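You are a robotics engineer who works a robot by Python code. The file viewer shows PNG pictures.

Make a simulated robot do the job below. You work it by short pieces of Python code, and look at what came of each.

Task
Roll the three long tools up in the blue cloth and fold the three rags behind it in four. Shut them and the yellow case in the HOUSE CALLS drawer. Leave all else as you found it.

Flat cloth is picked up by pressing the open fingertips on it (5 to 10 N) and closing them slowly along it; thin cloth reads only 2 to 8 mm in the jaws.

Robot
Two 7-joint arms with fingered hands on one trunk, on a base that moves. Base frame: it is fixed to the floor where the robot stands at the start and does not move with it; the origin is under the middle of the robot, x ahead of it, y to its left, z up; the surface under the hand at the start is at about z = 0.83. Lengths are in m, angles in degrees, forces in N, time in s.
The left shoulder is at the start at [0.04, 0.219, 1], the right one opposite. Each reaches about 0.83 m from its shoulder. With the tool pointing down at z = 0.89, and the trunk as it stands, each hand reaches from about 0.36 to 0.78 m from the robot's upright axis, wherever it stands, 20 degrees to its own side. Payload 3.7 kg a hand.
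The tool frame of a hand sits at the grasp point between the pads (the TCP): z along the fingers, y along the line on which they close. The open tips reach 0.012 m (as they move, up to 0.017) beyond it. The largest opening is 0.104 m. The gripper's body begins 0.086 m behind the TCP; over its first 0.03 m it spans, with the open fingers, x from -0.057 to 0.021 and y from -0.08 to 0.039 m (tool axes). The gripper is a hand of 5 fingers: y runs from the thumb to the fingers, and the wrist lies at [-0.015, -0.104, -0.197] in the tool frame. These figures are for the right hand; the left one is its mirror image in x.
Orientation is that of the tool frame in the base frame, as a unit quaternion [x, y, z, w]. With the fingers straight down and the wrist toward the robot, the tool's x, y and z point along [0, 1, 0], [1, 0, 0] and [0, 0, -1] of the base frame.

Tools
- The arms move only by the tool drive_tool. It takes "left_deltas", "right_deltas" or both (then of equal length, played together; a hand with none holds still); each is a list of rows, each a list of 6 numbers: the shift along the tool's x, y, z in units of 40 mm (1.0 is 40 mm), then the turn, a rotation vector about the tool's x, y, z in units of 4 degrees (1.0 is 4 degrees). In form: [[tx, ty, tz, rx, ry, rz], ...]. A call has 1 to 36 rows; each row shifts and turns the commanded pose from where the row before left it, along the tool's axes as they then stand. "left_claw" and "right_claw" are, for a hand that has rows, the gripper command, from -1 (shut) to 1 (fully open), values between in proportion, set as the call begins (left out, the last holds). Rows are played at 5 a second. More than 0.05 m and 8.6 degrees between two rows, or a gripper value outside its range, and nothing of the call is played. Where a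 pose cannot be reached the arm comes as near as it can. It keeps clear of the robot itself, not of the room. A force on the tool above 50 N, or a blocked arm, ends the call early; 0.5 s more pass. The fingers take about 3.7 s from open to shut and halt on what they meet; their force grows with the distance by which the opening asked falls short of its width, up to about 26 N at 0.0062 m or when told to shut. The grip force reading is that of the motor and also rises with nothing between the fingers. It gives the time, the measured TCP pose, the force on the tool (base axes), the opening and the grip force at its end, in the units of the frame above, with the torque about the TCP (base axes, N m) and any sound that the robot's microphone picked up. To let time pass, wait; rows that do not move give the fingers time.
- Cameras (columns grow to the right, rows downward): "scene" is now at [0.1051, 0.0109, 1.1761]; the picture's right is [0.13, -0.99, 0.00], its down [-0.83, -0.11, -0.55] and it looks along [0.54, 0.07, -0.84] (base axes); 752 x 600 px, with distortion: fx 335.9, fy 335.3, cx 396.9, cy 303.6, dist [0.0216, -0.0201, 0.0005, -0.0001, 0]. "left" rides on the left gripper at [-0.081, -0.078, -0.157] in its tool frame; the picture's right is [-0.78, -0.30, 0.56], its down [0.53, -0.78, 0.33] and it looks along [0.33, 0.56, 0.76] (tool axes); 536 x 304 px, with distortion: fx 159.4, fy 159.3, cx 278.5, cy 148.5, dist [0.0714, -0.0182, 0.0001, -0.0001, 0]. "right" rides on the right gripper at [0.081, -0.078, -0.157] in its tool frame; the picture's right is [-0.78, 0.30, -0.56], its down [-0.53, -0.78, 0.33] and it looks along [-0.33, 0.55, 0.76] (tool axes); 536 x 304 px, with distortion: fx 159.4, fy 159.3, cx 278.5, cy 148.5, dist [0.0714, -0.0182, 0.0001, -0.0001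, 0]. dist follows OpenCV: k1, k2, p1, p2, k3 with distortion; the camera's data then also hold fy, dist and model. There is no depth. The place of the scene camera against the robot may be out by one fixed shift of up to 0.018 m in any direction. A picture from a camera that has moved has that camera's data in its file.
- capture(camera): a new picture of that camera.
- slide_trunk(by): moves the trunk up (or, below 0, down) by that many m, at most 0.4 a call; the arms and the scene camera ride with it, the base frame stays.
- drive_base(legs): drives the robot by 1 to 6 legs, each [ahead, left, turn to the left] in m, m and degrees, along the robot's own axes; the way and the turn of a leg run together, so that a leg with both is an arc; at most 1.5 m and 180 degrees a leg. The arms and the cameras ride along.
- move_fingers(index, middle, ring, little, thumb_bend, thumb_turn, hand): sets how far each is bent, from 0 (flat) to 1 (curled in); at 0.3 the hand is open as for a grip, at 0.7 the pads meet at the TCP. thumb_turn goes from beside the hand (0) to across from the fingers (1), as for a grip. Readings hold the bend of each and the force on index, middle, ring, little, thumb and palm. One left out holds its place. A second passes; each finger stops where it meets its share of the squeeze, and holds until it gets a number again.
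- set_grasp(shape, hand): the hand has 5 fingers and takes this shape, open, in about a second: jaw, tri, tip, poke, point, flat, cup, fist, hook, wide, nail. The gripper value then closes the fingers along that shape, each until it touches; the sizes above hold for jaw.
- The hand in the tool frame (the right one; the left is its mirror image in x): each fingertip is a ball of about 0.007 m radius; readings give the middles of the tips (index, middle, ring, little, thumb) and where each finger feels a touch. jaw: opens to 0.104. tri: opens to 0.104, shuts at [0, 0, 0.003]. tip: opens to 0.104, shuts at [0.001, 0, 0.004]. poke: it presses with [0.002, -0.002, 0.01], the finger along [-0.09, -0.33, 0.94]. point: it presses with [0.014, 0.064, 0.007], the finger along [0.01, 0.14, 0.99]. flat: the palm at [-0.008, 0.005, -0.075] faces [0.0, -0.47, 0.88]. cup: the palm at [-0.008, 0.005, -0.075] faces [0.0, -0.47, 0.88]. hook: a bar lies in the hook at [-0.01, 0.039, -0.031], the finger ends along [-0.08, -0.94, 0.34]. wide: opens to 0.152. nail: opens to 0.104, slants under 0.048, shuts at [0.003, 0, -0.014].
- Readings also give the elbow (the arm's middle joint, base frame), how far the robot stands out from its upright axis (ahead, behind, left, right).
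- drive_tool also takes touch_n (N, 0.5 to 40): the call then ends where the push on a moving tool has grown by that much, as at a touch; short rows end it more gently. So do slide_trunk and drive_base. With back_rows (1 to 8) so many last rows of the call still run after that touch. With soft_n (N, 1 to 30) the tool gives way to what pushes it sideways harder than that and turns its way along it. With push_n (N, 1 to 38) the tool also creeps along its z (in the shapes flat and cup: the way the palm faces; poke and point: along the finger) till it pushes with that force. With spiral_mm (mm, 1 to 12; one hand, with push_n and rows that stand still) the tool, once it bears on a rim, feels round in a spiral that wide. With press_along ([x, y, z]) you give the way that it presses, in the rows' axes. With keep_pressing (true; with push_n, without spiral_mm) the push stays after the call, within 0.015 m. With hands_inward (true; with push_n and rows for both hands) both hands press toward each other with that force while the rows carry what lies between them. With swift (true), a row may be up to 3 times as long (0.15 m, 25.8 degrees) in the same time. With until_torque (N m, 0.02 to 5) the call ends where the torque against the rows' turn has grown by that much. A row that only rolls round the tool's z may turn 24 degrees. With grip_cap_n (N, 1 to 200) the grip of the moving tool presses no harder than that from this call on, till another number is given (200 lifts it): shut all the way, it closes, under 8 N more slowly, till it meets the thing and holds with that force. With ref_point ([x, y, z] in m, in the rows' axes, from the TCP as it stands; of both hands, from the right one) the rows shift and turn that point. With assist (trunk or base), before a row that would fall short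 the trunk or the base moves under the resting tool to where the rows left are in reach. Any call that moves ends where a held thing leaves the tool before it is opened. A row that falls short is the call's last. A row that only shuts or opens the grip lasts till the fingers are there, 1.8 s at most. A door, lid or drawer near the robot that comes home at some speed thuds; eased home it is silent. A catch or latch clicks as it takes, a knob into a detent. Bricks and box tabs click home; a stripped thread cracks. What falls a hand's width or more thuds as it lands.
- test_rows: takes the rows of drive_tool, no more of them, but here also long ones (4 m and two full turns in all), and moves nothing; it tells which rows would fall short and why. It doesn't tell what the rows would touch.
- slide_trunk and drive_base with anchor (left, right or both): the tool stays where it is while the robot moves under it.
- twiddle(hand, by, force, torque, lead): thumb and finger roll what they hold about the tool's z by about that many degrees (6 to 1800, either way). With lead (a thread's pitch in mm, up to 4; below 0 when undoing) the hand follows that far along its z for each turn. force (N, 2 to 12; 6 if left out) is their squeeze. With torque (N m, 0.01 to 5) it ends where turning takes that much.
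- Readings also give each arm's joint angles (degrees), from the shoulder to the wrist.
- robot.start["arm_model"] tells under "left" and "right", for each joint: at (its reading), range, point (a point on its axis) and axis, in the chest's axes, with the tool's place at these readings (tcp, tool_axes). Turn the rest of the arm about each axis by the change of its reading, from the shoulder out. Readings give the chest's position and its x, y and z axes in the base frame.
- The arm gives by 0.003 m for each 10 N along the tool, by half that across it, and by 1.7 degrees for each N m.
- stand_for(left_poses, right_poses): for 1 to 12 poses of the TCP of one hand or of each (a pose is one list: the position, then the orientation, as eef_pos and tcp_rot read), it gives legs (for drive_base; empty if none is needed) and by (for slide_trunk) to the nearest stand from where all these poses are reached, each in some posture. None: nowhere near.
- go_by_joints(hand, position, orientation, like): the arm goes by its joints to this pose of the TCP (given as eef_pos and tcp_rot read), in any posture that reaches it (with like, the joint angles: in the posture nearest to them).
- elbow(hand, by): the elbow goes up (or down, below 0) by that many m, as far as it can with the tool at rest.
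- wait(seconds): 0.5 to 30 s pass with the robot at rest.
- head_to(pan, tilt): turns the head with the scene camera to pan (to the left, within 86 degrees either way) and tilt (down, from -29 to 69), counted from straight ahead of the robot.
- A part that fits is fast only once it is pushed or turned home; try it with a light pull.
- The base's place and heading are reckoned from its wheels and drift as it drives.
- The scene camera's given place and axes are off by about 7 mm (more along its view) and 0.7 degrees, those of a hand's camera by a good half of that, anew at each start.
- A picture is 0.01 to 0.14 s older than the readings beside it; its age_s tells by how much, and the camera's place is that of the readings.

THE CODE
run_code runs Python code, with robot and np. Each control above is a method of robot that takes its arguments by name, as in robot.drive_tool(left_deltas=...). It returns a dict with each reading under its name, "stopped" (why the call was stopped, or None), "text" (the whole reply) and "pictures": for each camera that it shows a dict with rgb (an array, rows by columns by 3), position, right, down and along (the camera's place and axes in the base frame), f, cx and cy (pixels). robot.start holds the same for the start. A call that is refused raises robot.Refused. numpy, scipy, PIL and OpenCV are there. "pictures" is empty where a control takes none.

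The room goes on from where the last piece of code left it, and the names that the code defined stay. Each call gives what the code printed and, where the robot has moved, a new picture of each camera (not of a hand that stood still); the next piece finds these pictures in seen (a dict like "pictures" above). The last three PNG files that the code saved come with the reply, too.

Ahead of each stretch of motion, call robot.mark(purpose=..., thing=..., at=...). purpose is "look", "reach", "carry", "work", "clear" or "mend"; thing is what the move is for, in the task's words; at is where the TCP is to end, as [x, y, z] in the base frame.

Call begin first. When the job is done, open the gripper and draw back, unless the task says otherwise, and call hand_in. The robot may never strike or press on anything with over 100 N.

Request:
begin()

```text
The code runs in /workdir/runs/start0.
t: 0.0
left_eef_pos: [0.4211, 0.2111, 0.908]
left_tcp_rot: [0.707, 0.707, -0.002, -0.004]
left_wrist_force: [0.0, 0.0, 0.0]
left_wrist_torque: [0.0, 0.0, 0.0]
left_width: 0.1037
left_finger_force: 0.0
left_shape: jaw
left_bend: [0.3, 0.3, 0.3, 0.3, 0.3, 0.97]
left_finger forces: [0.1, 0.0, 0.0, 0.0, 0.1, 0.1]
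left_fingertips: [[-0.0065, 0.0584, 0.0026], [0.0113, 0.0588, 0.0039], [0.0279, 0.0609, -0.0004], [0.0432, 0.0576, -0.0185], [0.0, -0.0592, 0.0026]]
left_joint angles: [83.6, 57.7, -58.0, 129.5, 69.5, -98.9, 63.8]
left_elbow: [0.2239, 0.478, 0.99]
right_eef_pos: [0.4314, -0.1864, 0.8708]
right_tcp_rot: [0.708, 0.706, 0.001, -0.002]
right_wrist_force: [0.0, 0.0, 0.0]
right_wrist_torque: [0.0, 0.0, 0.0]
right_width: 0.1037
right_finger_force: 0.1
right_shape: jaw
right_bend: [0.3, 0.3, 0.3, 0.3, 0.3, 0.97]
right_finger forces: [0.1, 0.0, 0.0, 0.0, 0.0, 0.0]
right_fingertips: [[0.0053, 0.0575, 0.0031], [-0.0111, 0.0593, 0.0038], [-0.0279, 0.0587, -0.0011], [-0.0428, 0.057, -0.0179], [0.0006, -0.0592, 0.0023]]
right_joint angles: [106.4, 57.3, -93.3, 130.0, 68.1, -81.7, 75.0]
right_elbow: [0.221, -0.475, 1.0519]
trunk travel left (down, up): [-0.237, 0.234]
robot x, y, heading: [0.0014, -0.0002, -0.0]
stands out: [0.51, 0.42, 0.55, 0.54]
chest position: [0.001, 0.0002, 0.9995]
chest axes: [[1.0, 0.0, -0.001], [0.0, 1.0, -0.0001], [0.001, 0.0001, 1.0]]
head pan, tilt: [7.4, 56.7]
at 0 s; pictures: scene, right, left
```

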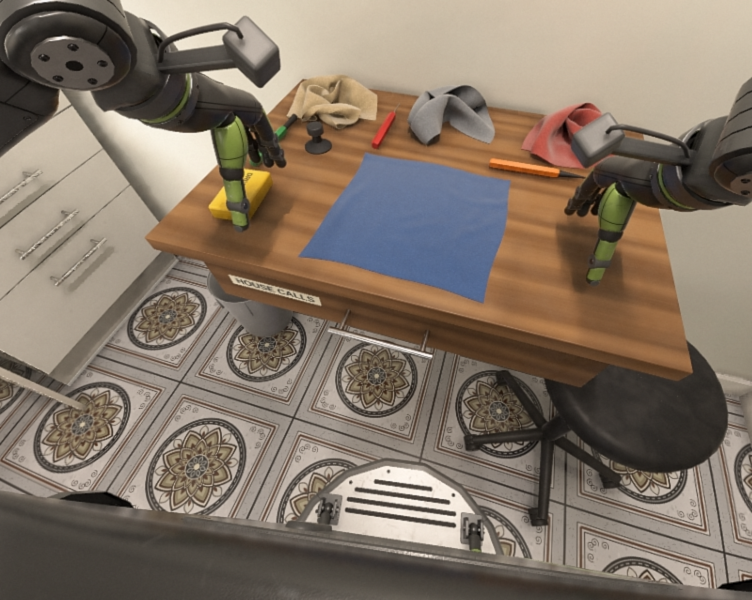

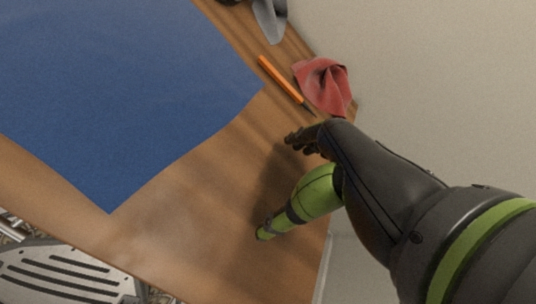

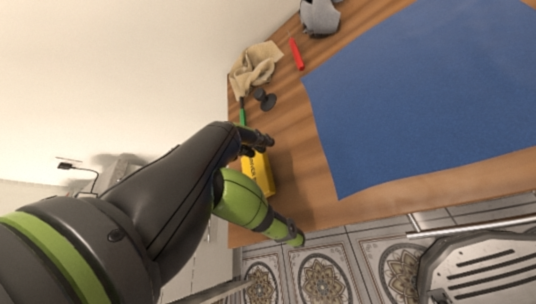

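```python
import numpy as np, cv2
from PIL import Image
print(robot.start.keys())
p=robot.start['pictures']
for k,v in p.items():
    print(k,{a:b for a,b in v.items() if a!='rgb'}, v['rgb'].shape)
print(robot.start['arm_model'])
im=p['scene']['rgb']
Image.fromarray(im[50:400,130:710]).resize((1740,1050),Image.LANCZOS).save('a.png')
Image.fromarray(p['left']['rgb']).resize((1608,912),Image.LANCZOS).save('b.png')
Image.fromarray(p['right']['rgb']).resize((1608,912),Image.LANCZOS).save('c.png')
print([m for m in dir(robot) if not m.startswith('_')])
```

```text
dict_keys(['stopped', 'text', 't', 'left_eef_pos', 'left_tcp_rot', 'left_wrist_force', 'left_wrist_torque', 'left_width', 'left_finger_force', 'left_shape', 'left_bend', 'left_finger forces', 'left_fingertips', 'left_joint angles', 'left_elbow', 'right_eef_pos', 'right_tcp_rot', 'right_wrist_force', 'right_wrist_torque', 'right_width', 'right_finger_force', 'right_shape', 'right_bend', 'right_finger forces', 'right_fingertips', 'right_joint angles', 'right_elbow', 'trunk travel left (down, up)', 'robot x, y, heading', 'stands out', 'chest position', 'chest axes', 'head pan, tilt', 'pictures', 'arm_model'])
scene {'position': array([0.1051, 0.0109, 1.1761]), 'right': array([ 0.128 , -0.9918,  0.    ]), 'down': array([-0.8292, -0.107 , -0.5486]), 'along': array([ 0.5441,  0.0703, -0.8361]), 'f': 335.9, 'cx': 396.9, 'cy': 303.6, 'fy': 335.3, 'dist': array([ 0.0216, -0.0201,  0.0005, -0.0001,  0.    ]), 'model': 'radial', 'age_s': 0.078} (600, 752, 3)
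right {'position': array([ 0.3543, -0.1051,  1.0288]), 'right': array([ 0.296 , -0.7788,  0.5529]), 'down': array([-0.7799, -0.5313, -0.3309]), 'along': array([ 0.5516, -0.3332, -0.7647]), 'f': 159.4, 'cx': 278.5, 'cy': 148.5, 'fy': 159.3, 'dist': array([ 0.0714, -0.0182,  0.0001, -0.0001,  0.    ]), 'model': 'radial', 'age_s': 0.097} (304, 536, 3)
left {'position': array([0.3451, 0.1303, 1.0665]), 'right': array([-0.3006, -0.7755, -0.5551]), 'down': array([-0.7811,  0.5341, -0.3233]), 'along': array([ 0.5472,  0.3364, -0.7664]), 'f': 159.4, 'cx': 278.5, 'cy': 148.5, 'fy': 159.3, 'dist': array([ 0.0714, -0.0182,  0.0001, -0.0001,  0.    ]), 'model': 'radial', 'age_s': 0.098} (304, 536, 3)
{'left': {'at': [83.6, 57.7, -57.99, 129.47, 69.54, -98.92, 63.82], 'range': [[-66.0, 170.0], [-23.0, 147.0], [-147.0, 147.0], [2.0, 144.0], [-164.0, 164.0], [-115.0, 115.0], [-172.0, 172.0]], 'point': [[0.039, 0.1505, 0.0006], [0.039, 0.2191, 0.0006], [0.0896, 0.2995, -0.005], [0.2229, 0.4781, -0.0091], [0.265, 0.4023, 0.0315], [0.3163, 0.2257, 0.1078], [0.3491, 0.2257, 0.0636]], 'axis': [[0.0, -1.0, -0.0001], [0.1106, -0.0001, 0.9939], [-0.5311, -0.8453, 0.059], [0.3516, -0.2832, -0.8923], [-0.2575, 0.8871, -0.383], [-0.7203, -0.4405, -0.5358], [-0.5963, -0.0013, 0.8027]], 'slides': [False, False, False, False, False, False, False], 'tcp': [0.4194, 0.211, -0.0902], 'tool_axes': [[-0.0001, 1.0, 0.0015], [1.0, 0.0001, -0.0068], [-0.0068, 0.0015, -1.0]]}, 'right': {'at': [106.37, 57.26, -93.26, 129.99, 68.1, -81.69, 74.95], 'range': [[-66.0, 170.0], [-23.0, 147.0], [-147.0, 147.0], [2.0, 144.0], [-164.0, 164.0], [-115.0, 115.0], [-172.0, 172.0]], 'point': [[0.039, -0.1507, 0.0006], [0.039, -0.2192, 0.0006], [0.0884, -0.2993, 0.0152], [0.22, -0.4752, 0.0528], [0.2663, -0.3918, 0.0614], [0.3252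, -0.2018, 0.0697], [0.3583, -0.2018, 0.0258]], 'axis': [[0.0, -1.0, -0.0001], [0.2828, 0.0001, -0.9592], [0.5187, -0.8412, 0.1529], [-0.2364, 0.0307, 0.9712], [0.2961, 0.9542, 0.0419], [0.7705, -0.2646, 0.58], [0.6014, -0.0001, -0.799]], 'slides': [False, False, False, False, False, False, False], 'tcp': [0.4296, -0.1866, -0.1275], 'tool_axes': [[0.0042, 1.0, 0.003], [1.0, -0.0042, -0.0006], [-0.0005, 0.003, -1.0]]}}
['Refused', 'start']
at 0 s; pictures: a.png, b.png, c.png
```

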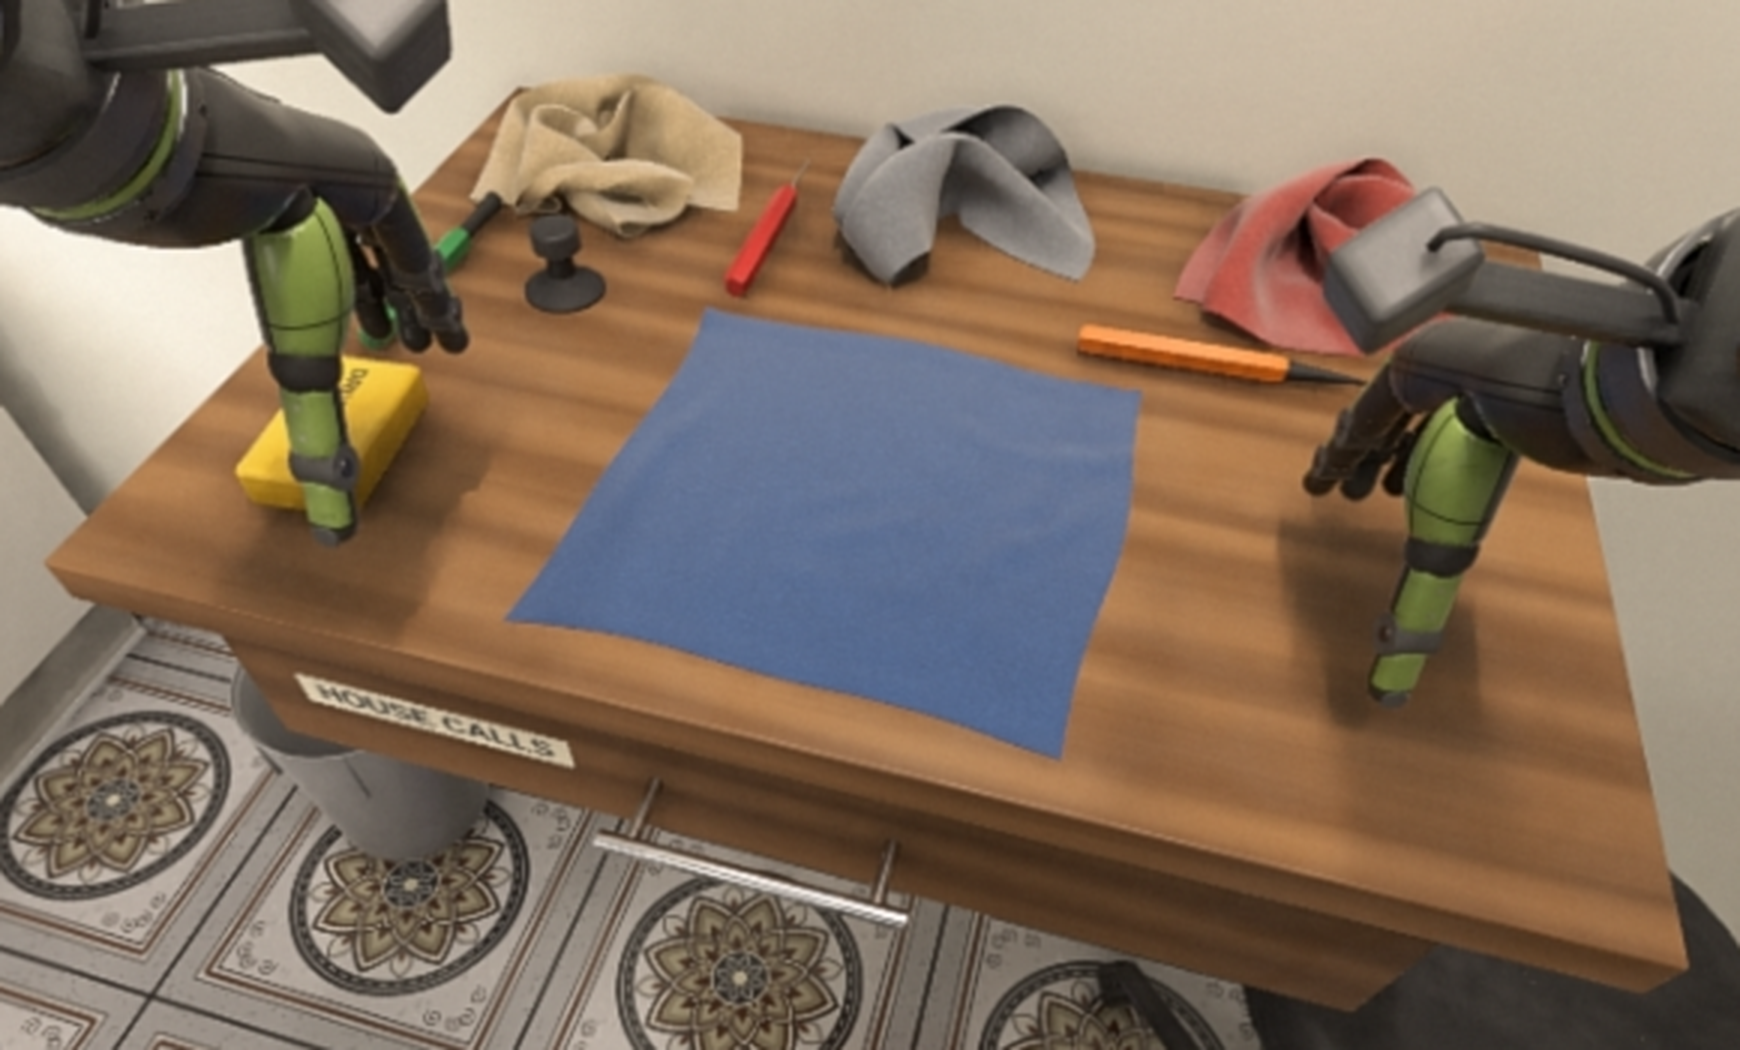

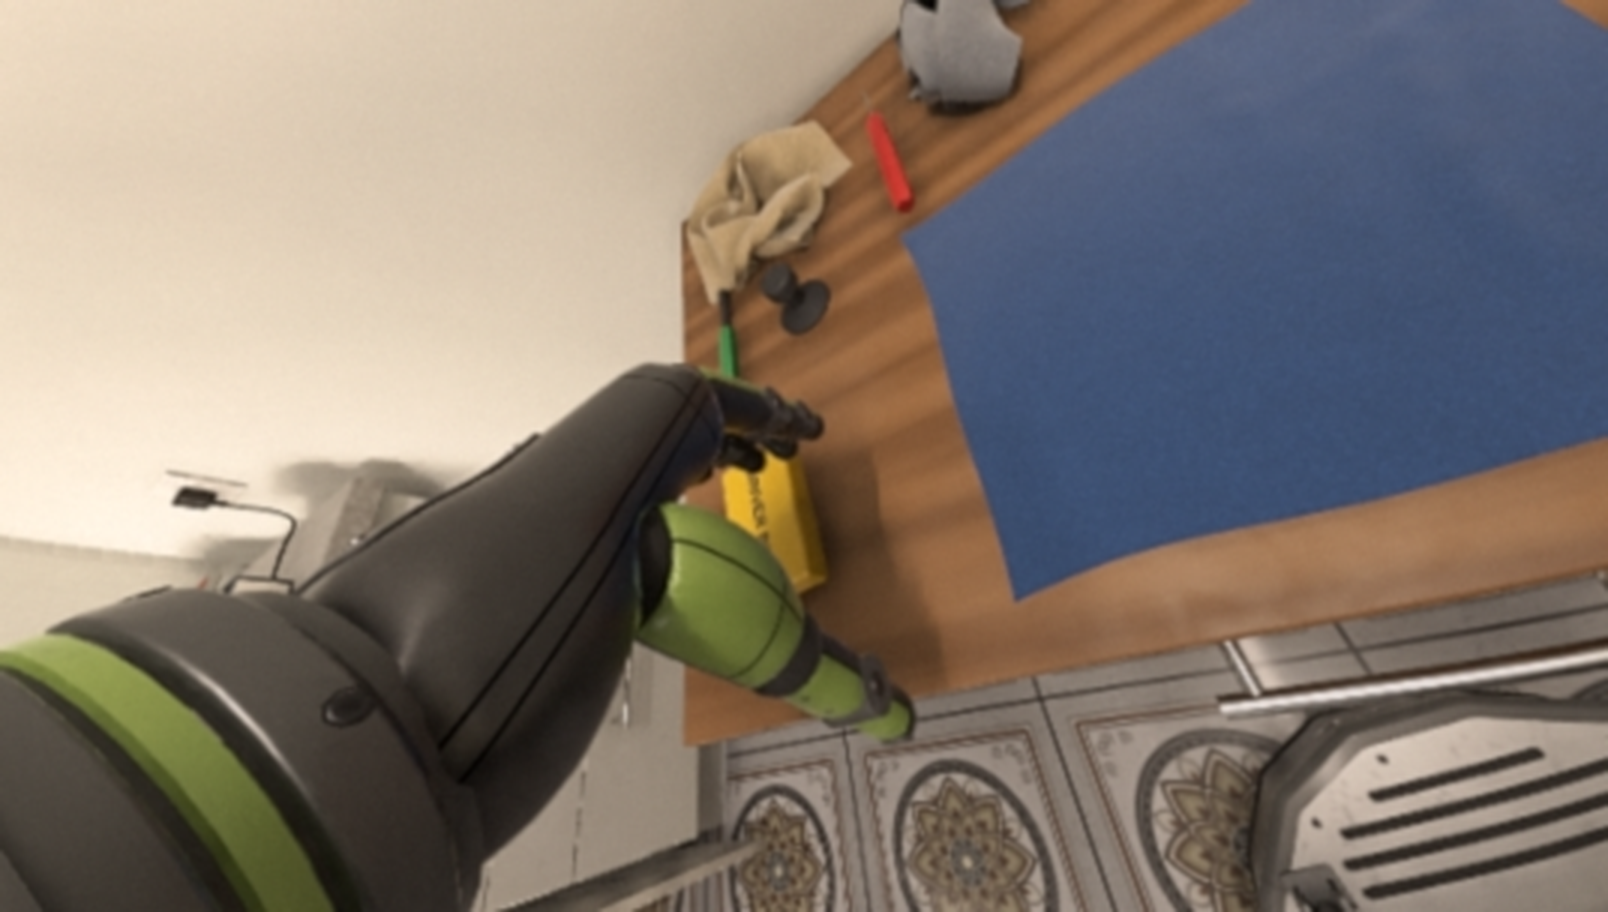

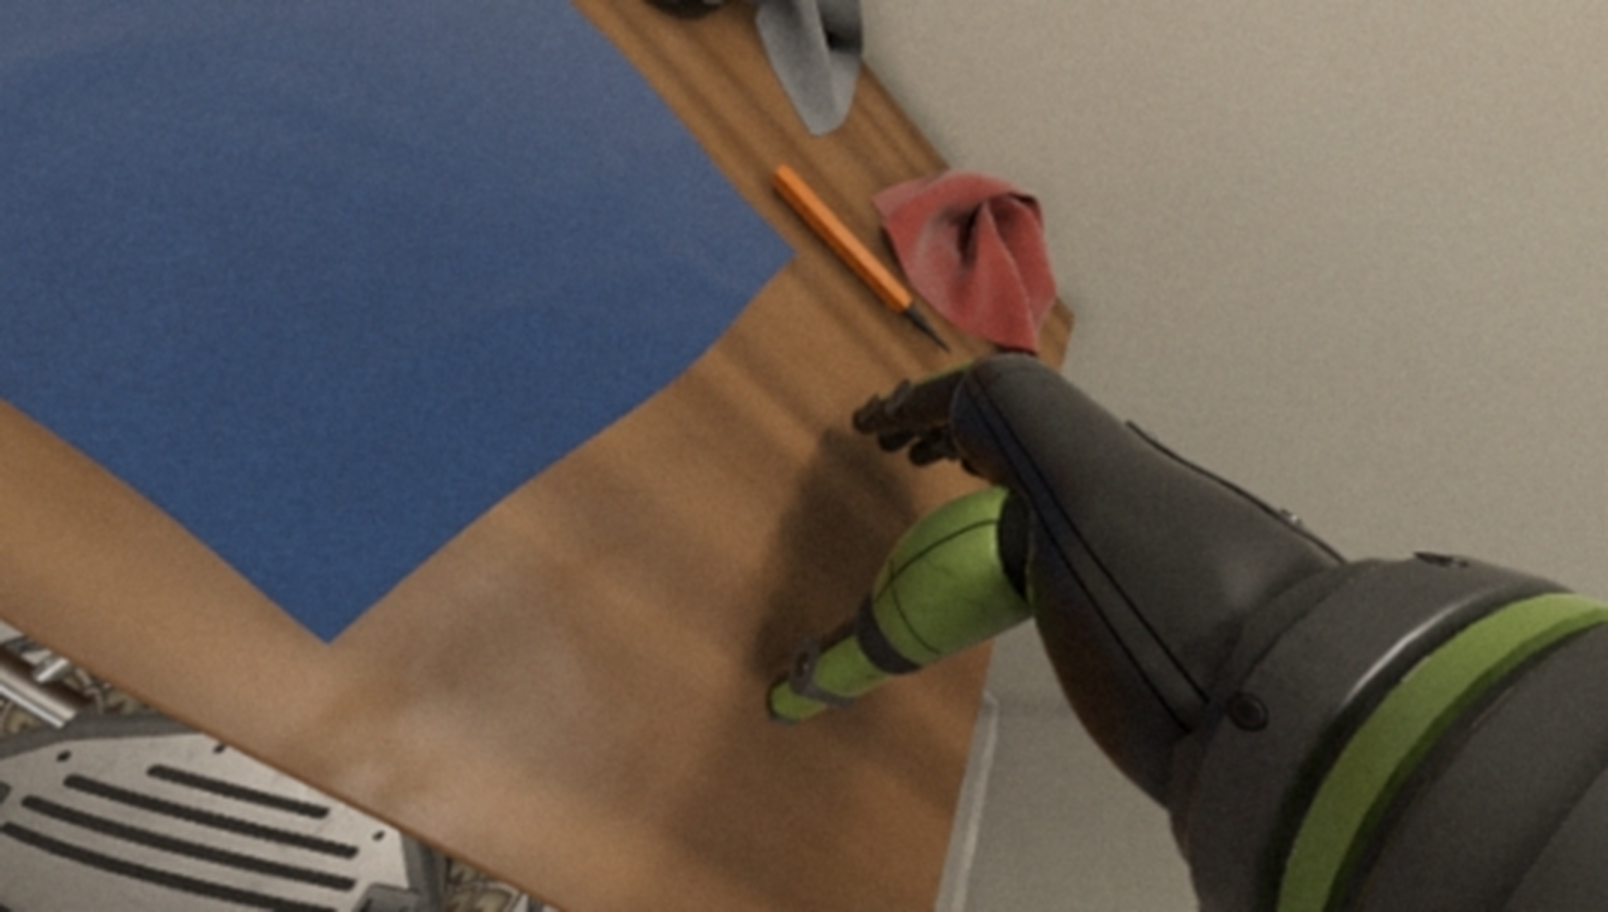

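```python
from scipy.spatial.transform import Rotation as Rot
from PIL import ImageDraw
def Kd(c):
    K=np.array([[c['f'],0,c['cx']],[0,c.get('fy',c['f']),c['cy']],[0,0,1.]]); return K,np.array(c['dist'],float)
def Rc(c): return np.array([c['right'],c['down'],c['along']],float)
def ray(c,u,v):
    K,d=Kd(c)
    n=cv2.undistortPointsIter(np.array([[[u,v]]],float),K,d,None,None,(3,50,1e-9))[0,0]
    r=Rc(c).T@np.array([n[0],n[1],1.]); return np.array(c['position'],float),r/np.linalg.norm(r)
def unproj(c,u,v,z):
    o,r=ray(c,u,v); return o+r*(z-o[2])/r[2]
def proj(c,P):
    P=np.atleast_2d(P).astype(float); q=(P-np.array(c['position']))@Rc(c).T
    K,d=Kd(c); zz=np.maximum(q[:,2],1e-6); x=q[:,0]/zz; y=q[:,1]/zz; r2=x*x+y*y
    k=1+d[0]*r2+d[1]*r2**2+d[4]*r2**3
    xd=x*k+2*d[2]*x*y+d[3]*(r2+2*x*x); yd=y*k+d[2]*(r2+2*y*y)+2*d[3]*x*y
    uv=np.stack([K[0,0]*xd+K[0,2],K[1,1]*yd+K[1,2]],1)
    uv[(q[:,2]<=0.01)|(r2>4.2)]=-1e4
    return uv
def tri(obs):
    A=np.zeros((3,3));b=np.zeros(3);rs=[]
    for c,u,v in obs:
        o,r=ray(c,u,v);M=np.eye(3)-np.outer(r,r);A+=M;b+=M@o;rs.append((o,M))
    P=np.linalg.solve(A,b); return P,[round(float(np.linalg.norm(M@(P-o))),4) for o,M in rs]
def top(c,z,xr=(0.25,0.85),yr=(-0.45,0.5),res=0.0006,grid=0.05,name=None):
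    xs=np.arange(xr[1],xr[0],-res); ys=np.arange(yr[1],yr[0],-res)
    X,Y=np.meshgrid(xs,ys,indexing='ij')
    uv=proj(c,np.stack([X.ravel(),Y.ravel(),np.full(X.size,z)],1)).astype(np.float32)
    im=cv2.remap(c['rgb'],uv[:,0].reshape(X.shape),uv[:,1].reshape(X.shape),cv2.INTER_CUBIC)
    I=Image.fromarray(im); D=ImageDraw.Draw(I,'RGBA')
    if grid:
        for x in np.arange(np.ceil(xr[0]/grid)*grid,xr[1],grid):
            r=(xr[1]-x)/res; D.line([(0,r),(im.shape[1],r)],fill=(255,255,255,70)); D.text((2,r),'%.2f'%x,fill=(255,255,0,255))
        for y in np.arange(np.ceil(yr[0]/grid)*grid,yr[1],grid):
            r=(yr[1]-y)/res; D.line([(r,0),(r,im.shape[0])],fill=(255,255,255,70)); D.text((r+2,2),'%.2f'%y,fill=(255,255,0,255))
    if name: I.save(name)
    return I
def crop(c,u0,v0,u1,v1,s,name):
    Image.fromarray(c['rgb'][v0:v1,u0:u1]).resize(((u1-u0)*s,(v1-v0)*s),Image.LANCZOS).save(name)
np.set_printoptions(precision=4,suppress=True,linewidth=160)
S0,L0,R0=p['scene'],p['left'],p['right']
def s3(x,y): return (S0,130+(x+.5)/3-.5,50+(y+.5)/3-.5)
def l3(x,y): return (L0,(x+.5)/3-.5,(y+.5)/3-.5)
def r3(x,y): return (R0,(x+.5)/3-.5,(y+.5)/3-.5)
print('near left',tri([s3(506,620),l3(1015,601)]))
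print('far left',tri([s3(706,309),l3(902,237)]))
print('near right',tri([s3(1060,759),r3(329,643)]))
print('far right',tri([s3(1141,393),r3(796,257)]))
print('table NL',tri([s3(47,565),l3(685,745)]))
print('table FL',tri([s3(520,88),l3(682,222)]))
print('table FR',tri([s3(1538,252),r3(1074,316)]))
print('handle L',tri([s3(597,838),l3(1222,708)]))
print('orange tip',tri([s3(1365,383),r3(948,350)]))
top(S0,0.83,name='a.png')
top(L0,0.83,name='b.png')
top(R0,0.83,name='c.png')
```

```text
near left (array([0.3853, 0.1788, 0.8353]), [0.0009, 0.0009])
far left (array([0.6129, 0.1303, 0.8444]), [0.0004, 0.0004])
near right (array([ 0.3486, -0.0687,  0.8233]), [0.0024, 0.0024])
far right (array([ 0.6517, -0.1263,  0.7856]), [0.0001, 0.0001])
table NL (array([0.3954, 0.4042, 0.8279]), [0.0019, 0.0019])
table FL (array([0.7729, 0.2737, 0.879 ]), [0.001, 0.001])
table FR (array([ 0.6257, -0.28  ,  0.9038]), [0.0038, 0.0038])
handle L (array([0.3236, 0.1358, 0.7561]), [0.0013, 0.0013])
orange tip (array([ 0.5973, -0.228 ,  0.8457]), [0.0064, 0.0064])
at 0 s; pictures: a.png, b.png, c.png
```

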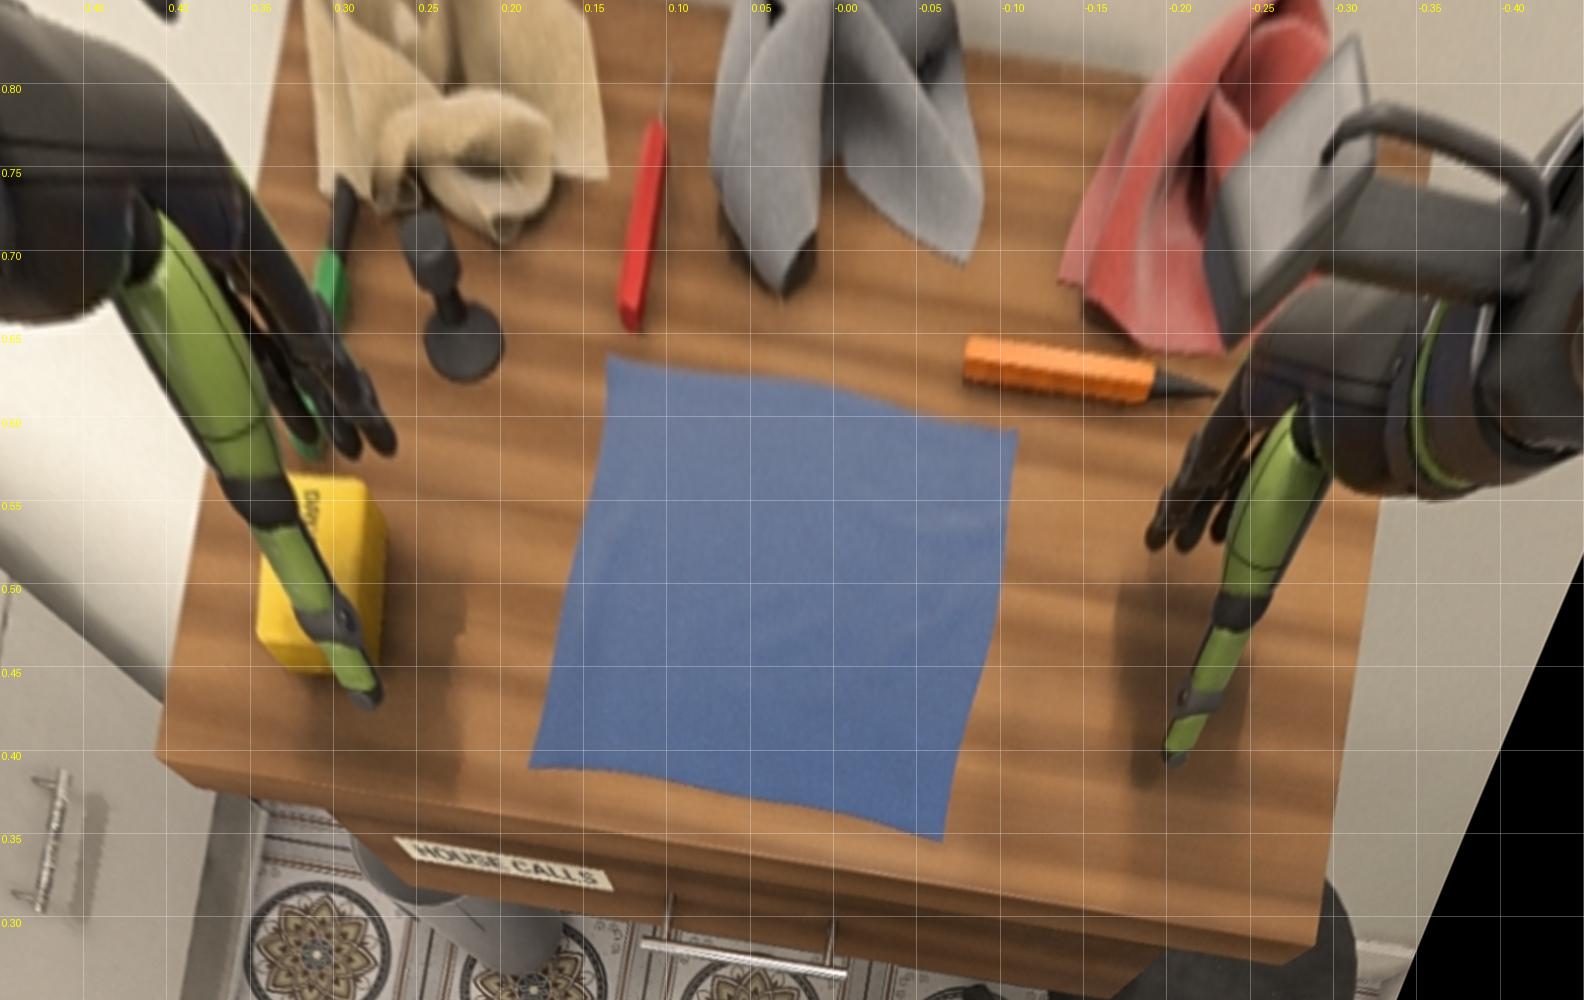

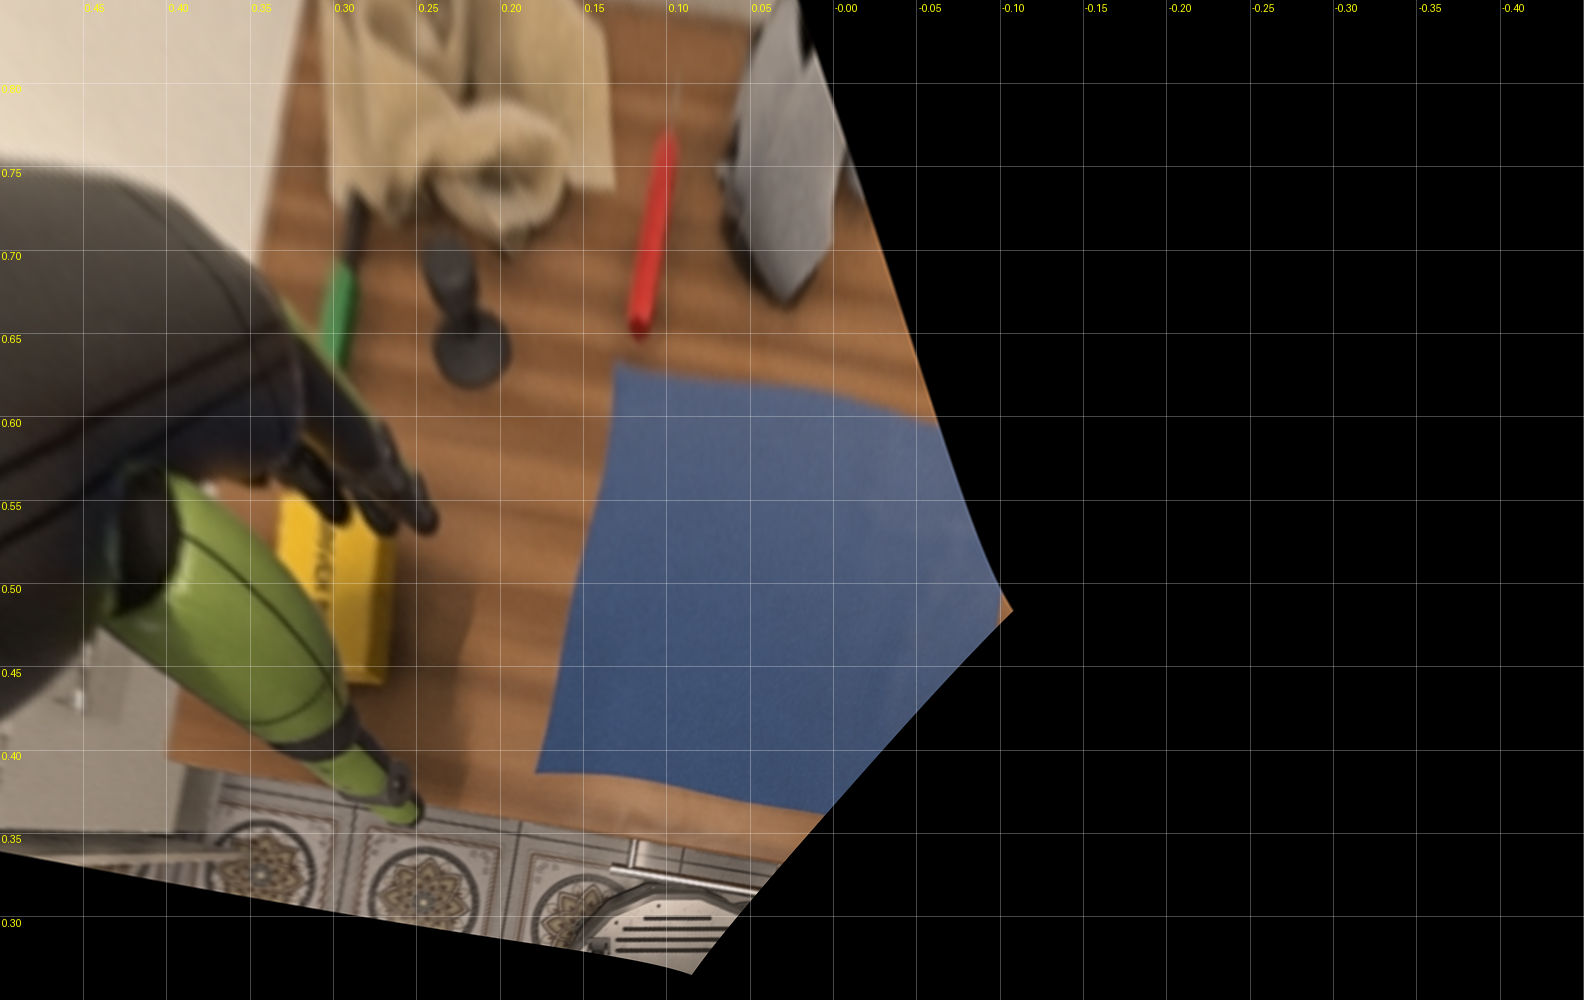

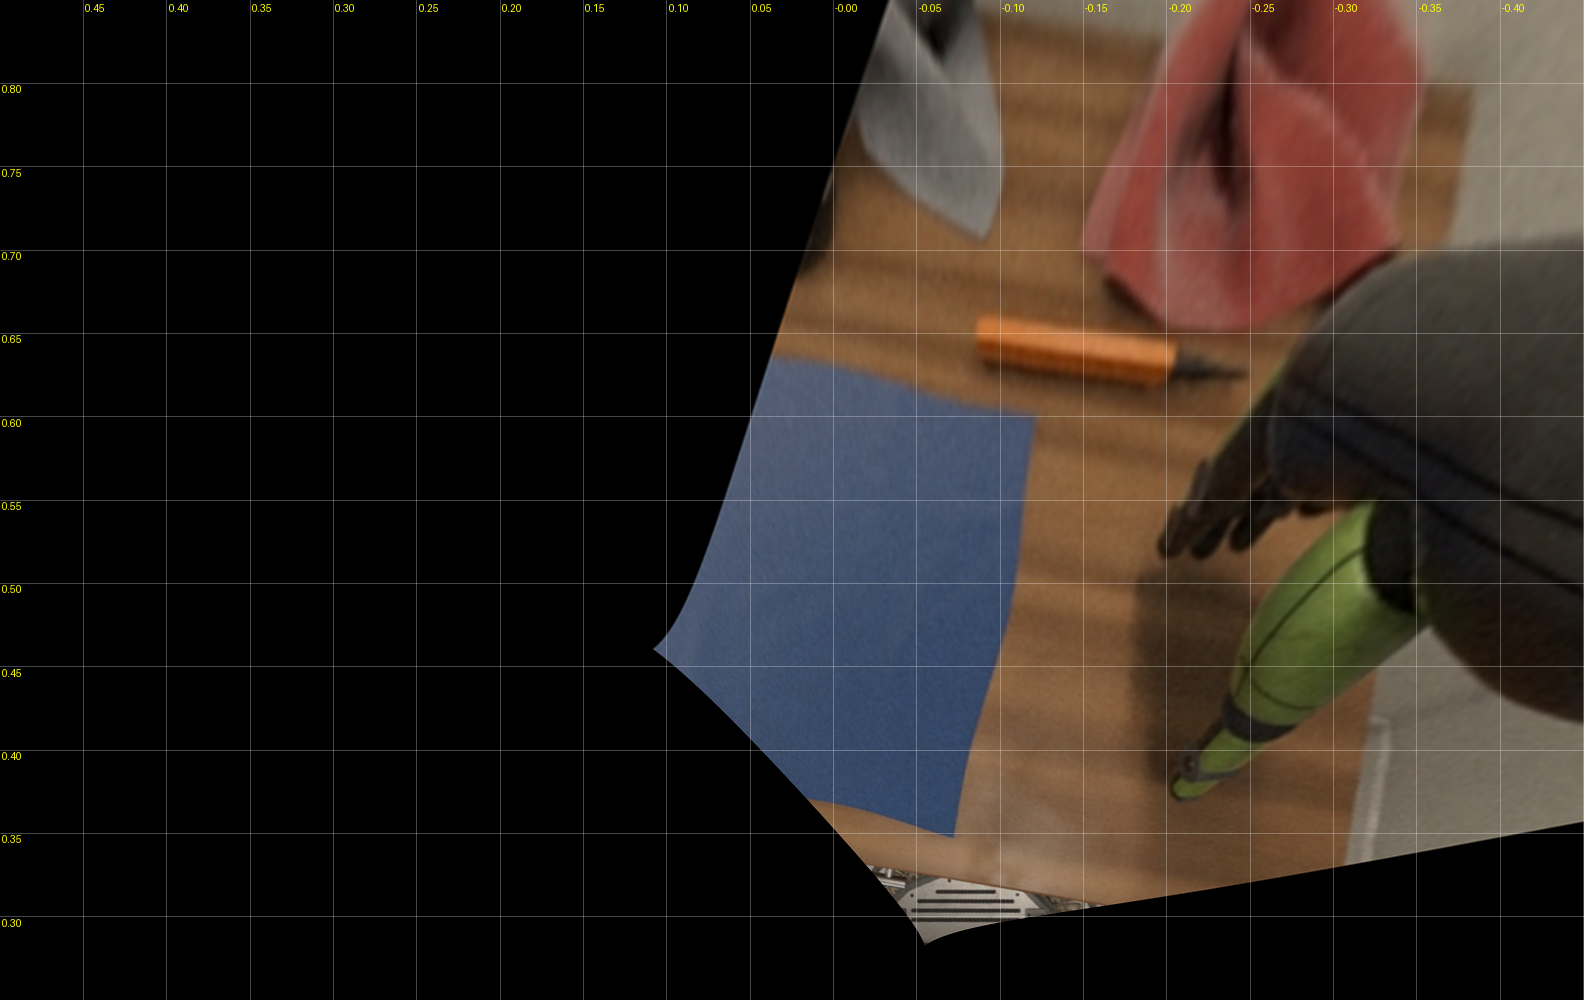

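```python
st=robot.start
def pose(r,h): return np.array(r[h+'_eef_pos'],float),Rot.from_quat(r[h+'_tcp_rot'])
def tips(r,h):
    P,R=pose(r,h); return P+R.apply(np.array(r[h+'_fingertips']))
def zoom(c,u0,v0,u1,v1,s,name=None,pts=None,rad=None):
    u0=max(0,int(u0));v0=max(0,int(v0));u1=min(c['rgb'].shape[1],int(u1));v1=min(c['rgb'].shape[0],int(v1))
    I=Image.fromarray(c['rgb'][v0:v1,u0:u1]).resize(((u1-u0)*s,(v1-v0)*s),Image.BICUBIC); D=ImageDraw.Draw(I,'RGBA')
    step=10 if s>=6 else 20
    for u in range((u0//step+1)*step,u1,step):
        x=(u-u0+.5)*s; D.line([(x,0),(x,8)],fill=(255,255,0,255)); D.text((x+2,8),str(u),fill=(255,255,0,255))
    for v in range((v0//step+1)*step,v1,step):
        y=(v-v0+.5)*s; D.line([(0,y),(8,y)],fill=(255,255,0,255)); D.text((10,y-5),str(v),fill=(255,255,0,255))
    if pts is not None:
        pts=np.atleast_2d(pts)
        for P,(u,v) in zip(pts,proj(c,pts)):
            x=(u-u0+.5)*s;y=(v-v0+.5)*s
            rr=3 if rad is None else rad*c['f']/((P-c['position'])@c['along'])*s
            D.ellipse([x-rr,y-rr,x+rr,y+rr],outline=(255,0,255,255))
    if name: I.save(name)
    return I
def side(ims,name):
    W=sum(i.width for i in ims);H=max(i.height for i in ims);O=Image.new('RGB',(W,H));x=0
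    for i in ims:O.paste(i,(x,0));x+=i.width
    O.save(name)
def stack(ims,name):
    W=max(i.width for i in ims);H=sum(i.height for i in ims);O=Image.new('RGB',(W,H));y=0
    for i in ims:O.paste(i,(0,y));y+=i.height
    O.save(name)
side([zoom(S0,200,110,310,240,7,pts=tips(st,'left'),rad=0.007),zoom(S0,540,170,650,300,7,pts=tips(st,'right'),rad=0.007)],'a.png')
zoom(S0,270,60,510,170,7,'b.png')
side([zoom(S0,470,90,630,200,6),zoom(R0,245,40,365,130,7)],'c.png')
```

```text
at 0 s; pictures: a.png, b.png, c.png
```

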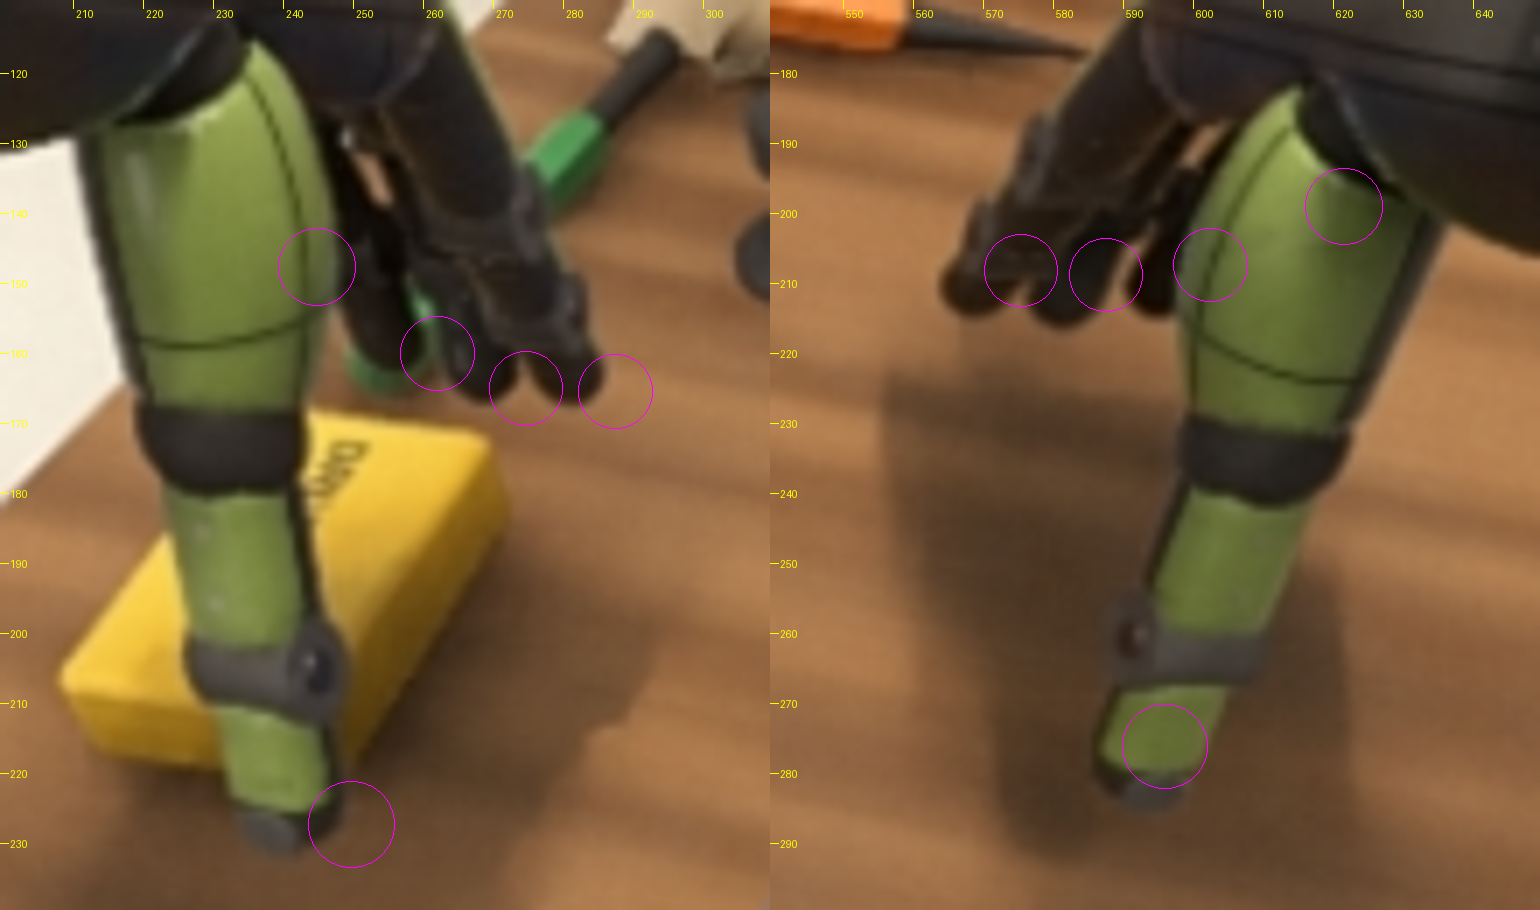

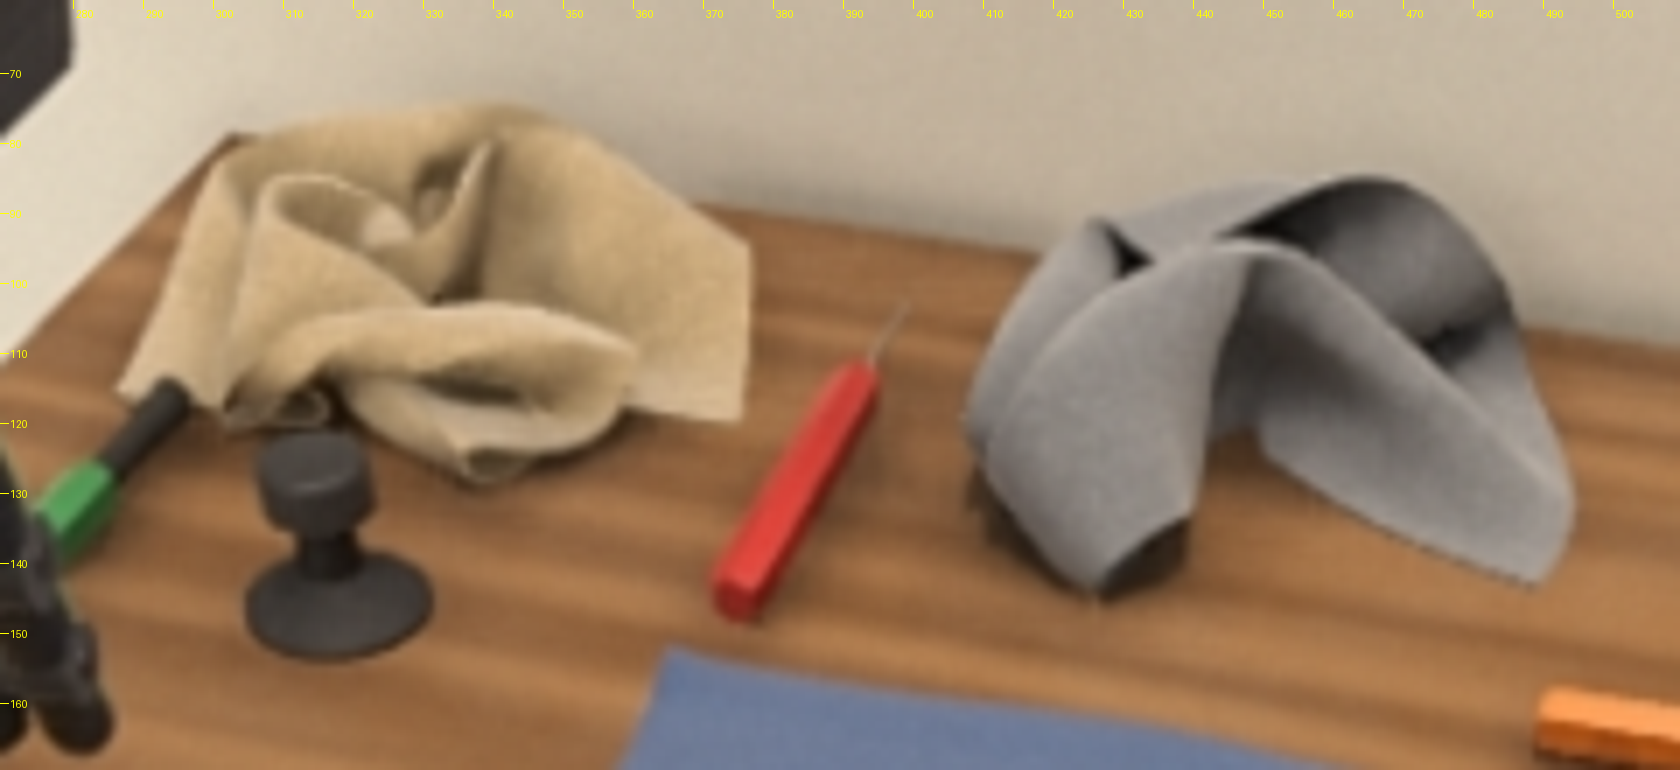

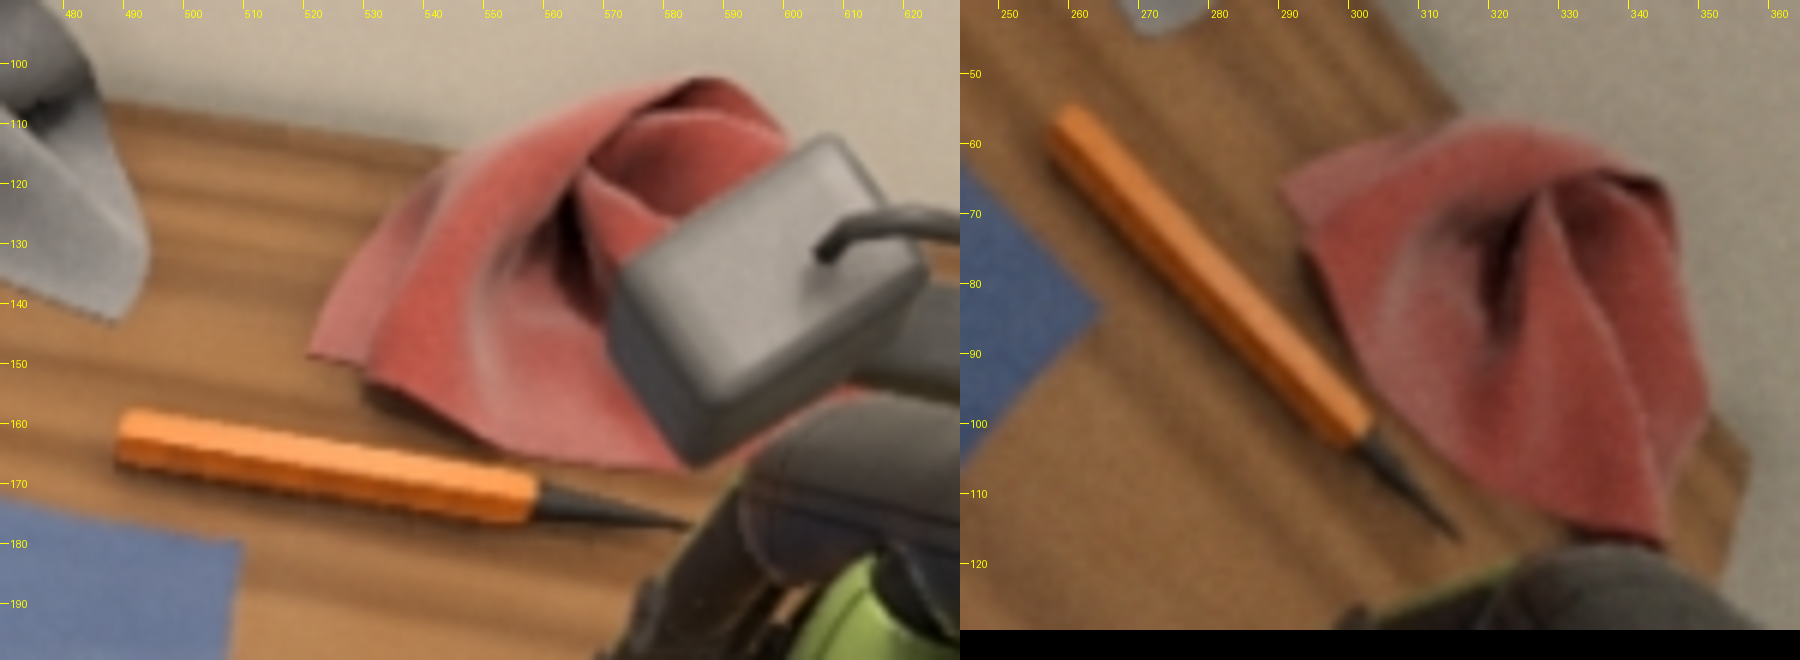

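```python
side([zoom(L0,225,110,325,255,8,pts=tips(st,'left'),rad=0.007),zoom(R0,240,110,340,255,8,pts=tips(st,'right'),rad=0.007)],'a.png')
for h,c in (('left',L0),('right',R0)): print(proj(c,tips(st,h)))
side([zoom(S0,290,240,330,275,12),zoom(S0,465,285,505,320,12),zoom(S0,345,135,385,170,12),zoom(S0,490,165,530,200,12)],'b.png')
side([zoom(L0,320,180,360,215,12),zoom(R0,90,195,130,230,12),zoom(L0,280,60,320,95,12),zoom(R0,245,68,285,103,12)],'c.png')
```

```text
[[272.5435 139.1682]
 [263.5357 146.13  ]
 [252.833  150.1293]
 [236.4387 153.6141]
 [300.3298 231.9404]]
[[285.6866 140.4942]
 [294.397  146.008 ]
 [305.0602 151.427 ]
 [320.8636 154.2499]
 [257.5133 231.9187]]
at 0 s; pictures: a.png, b.png, c.png
```

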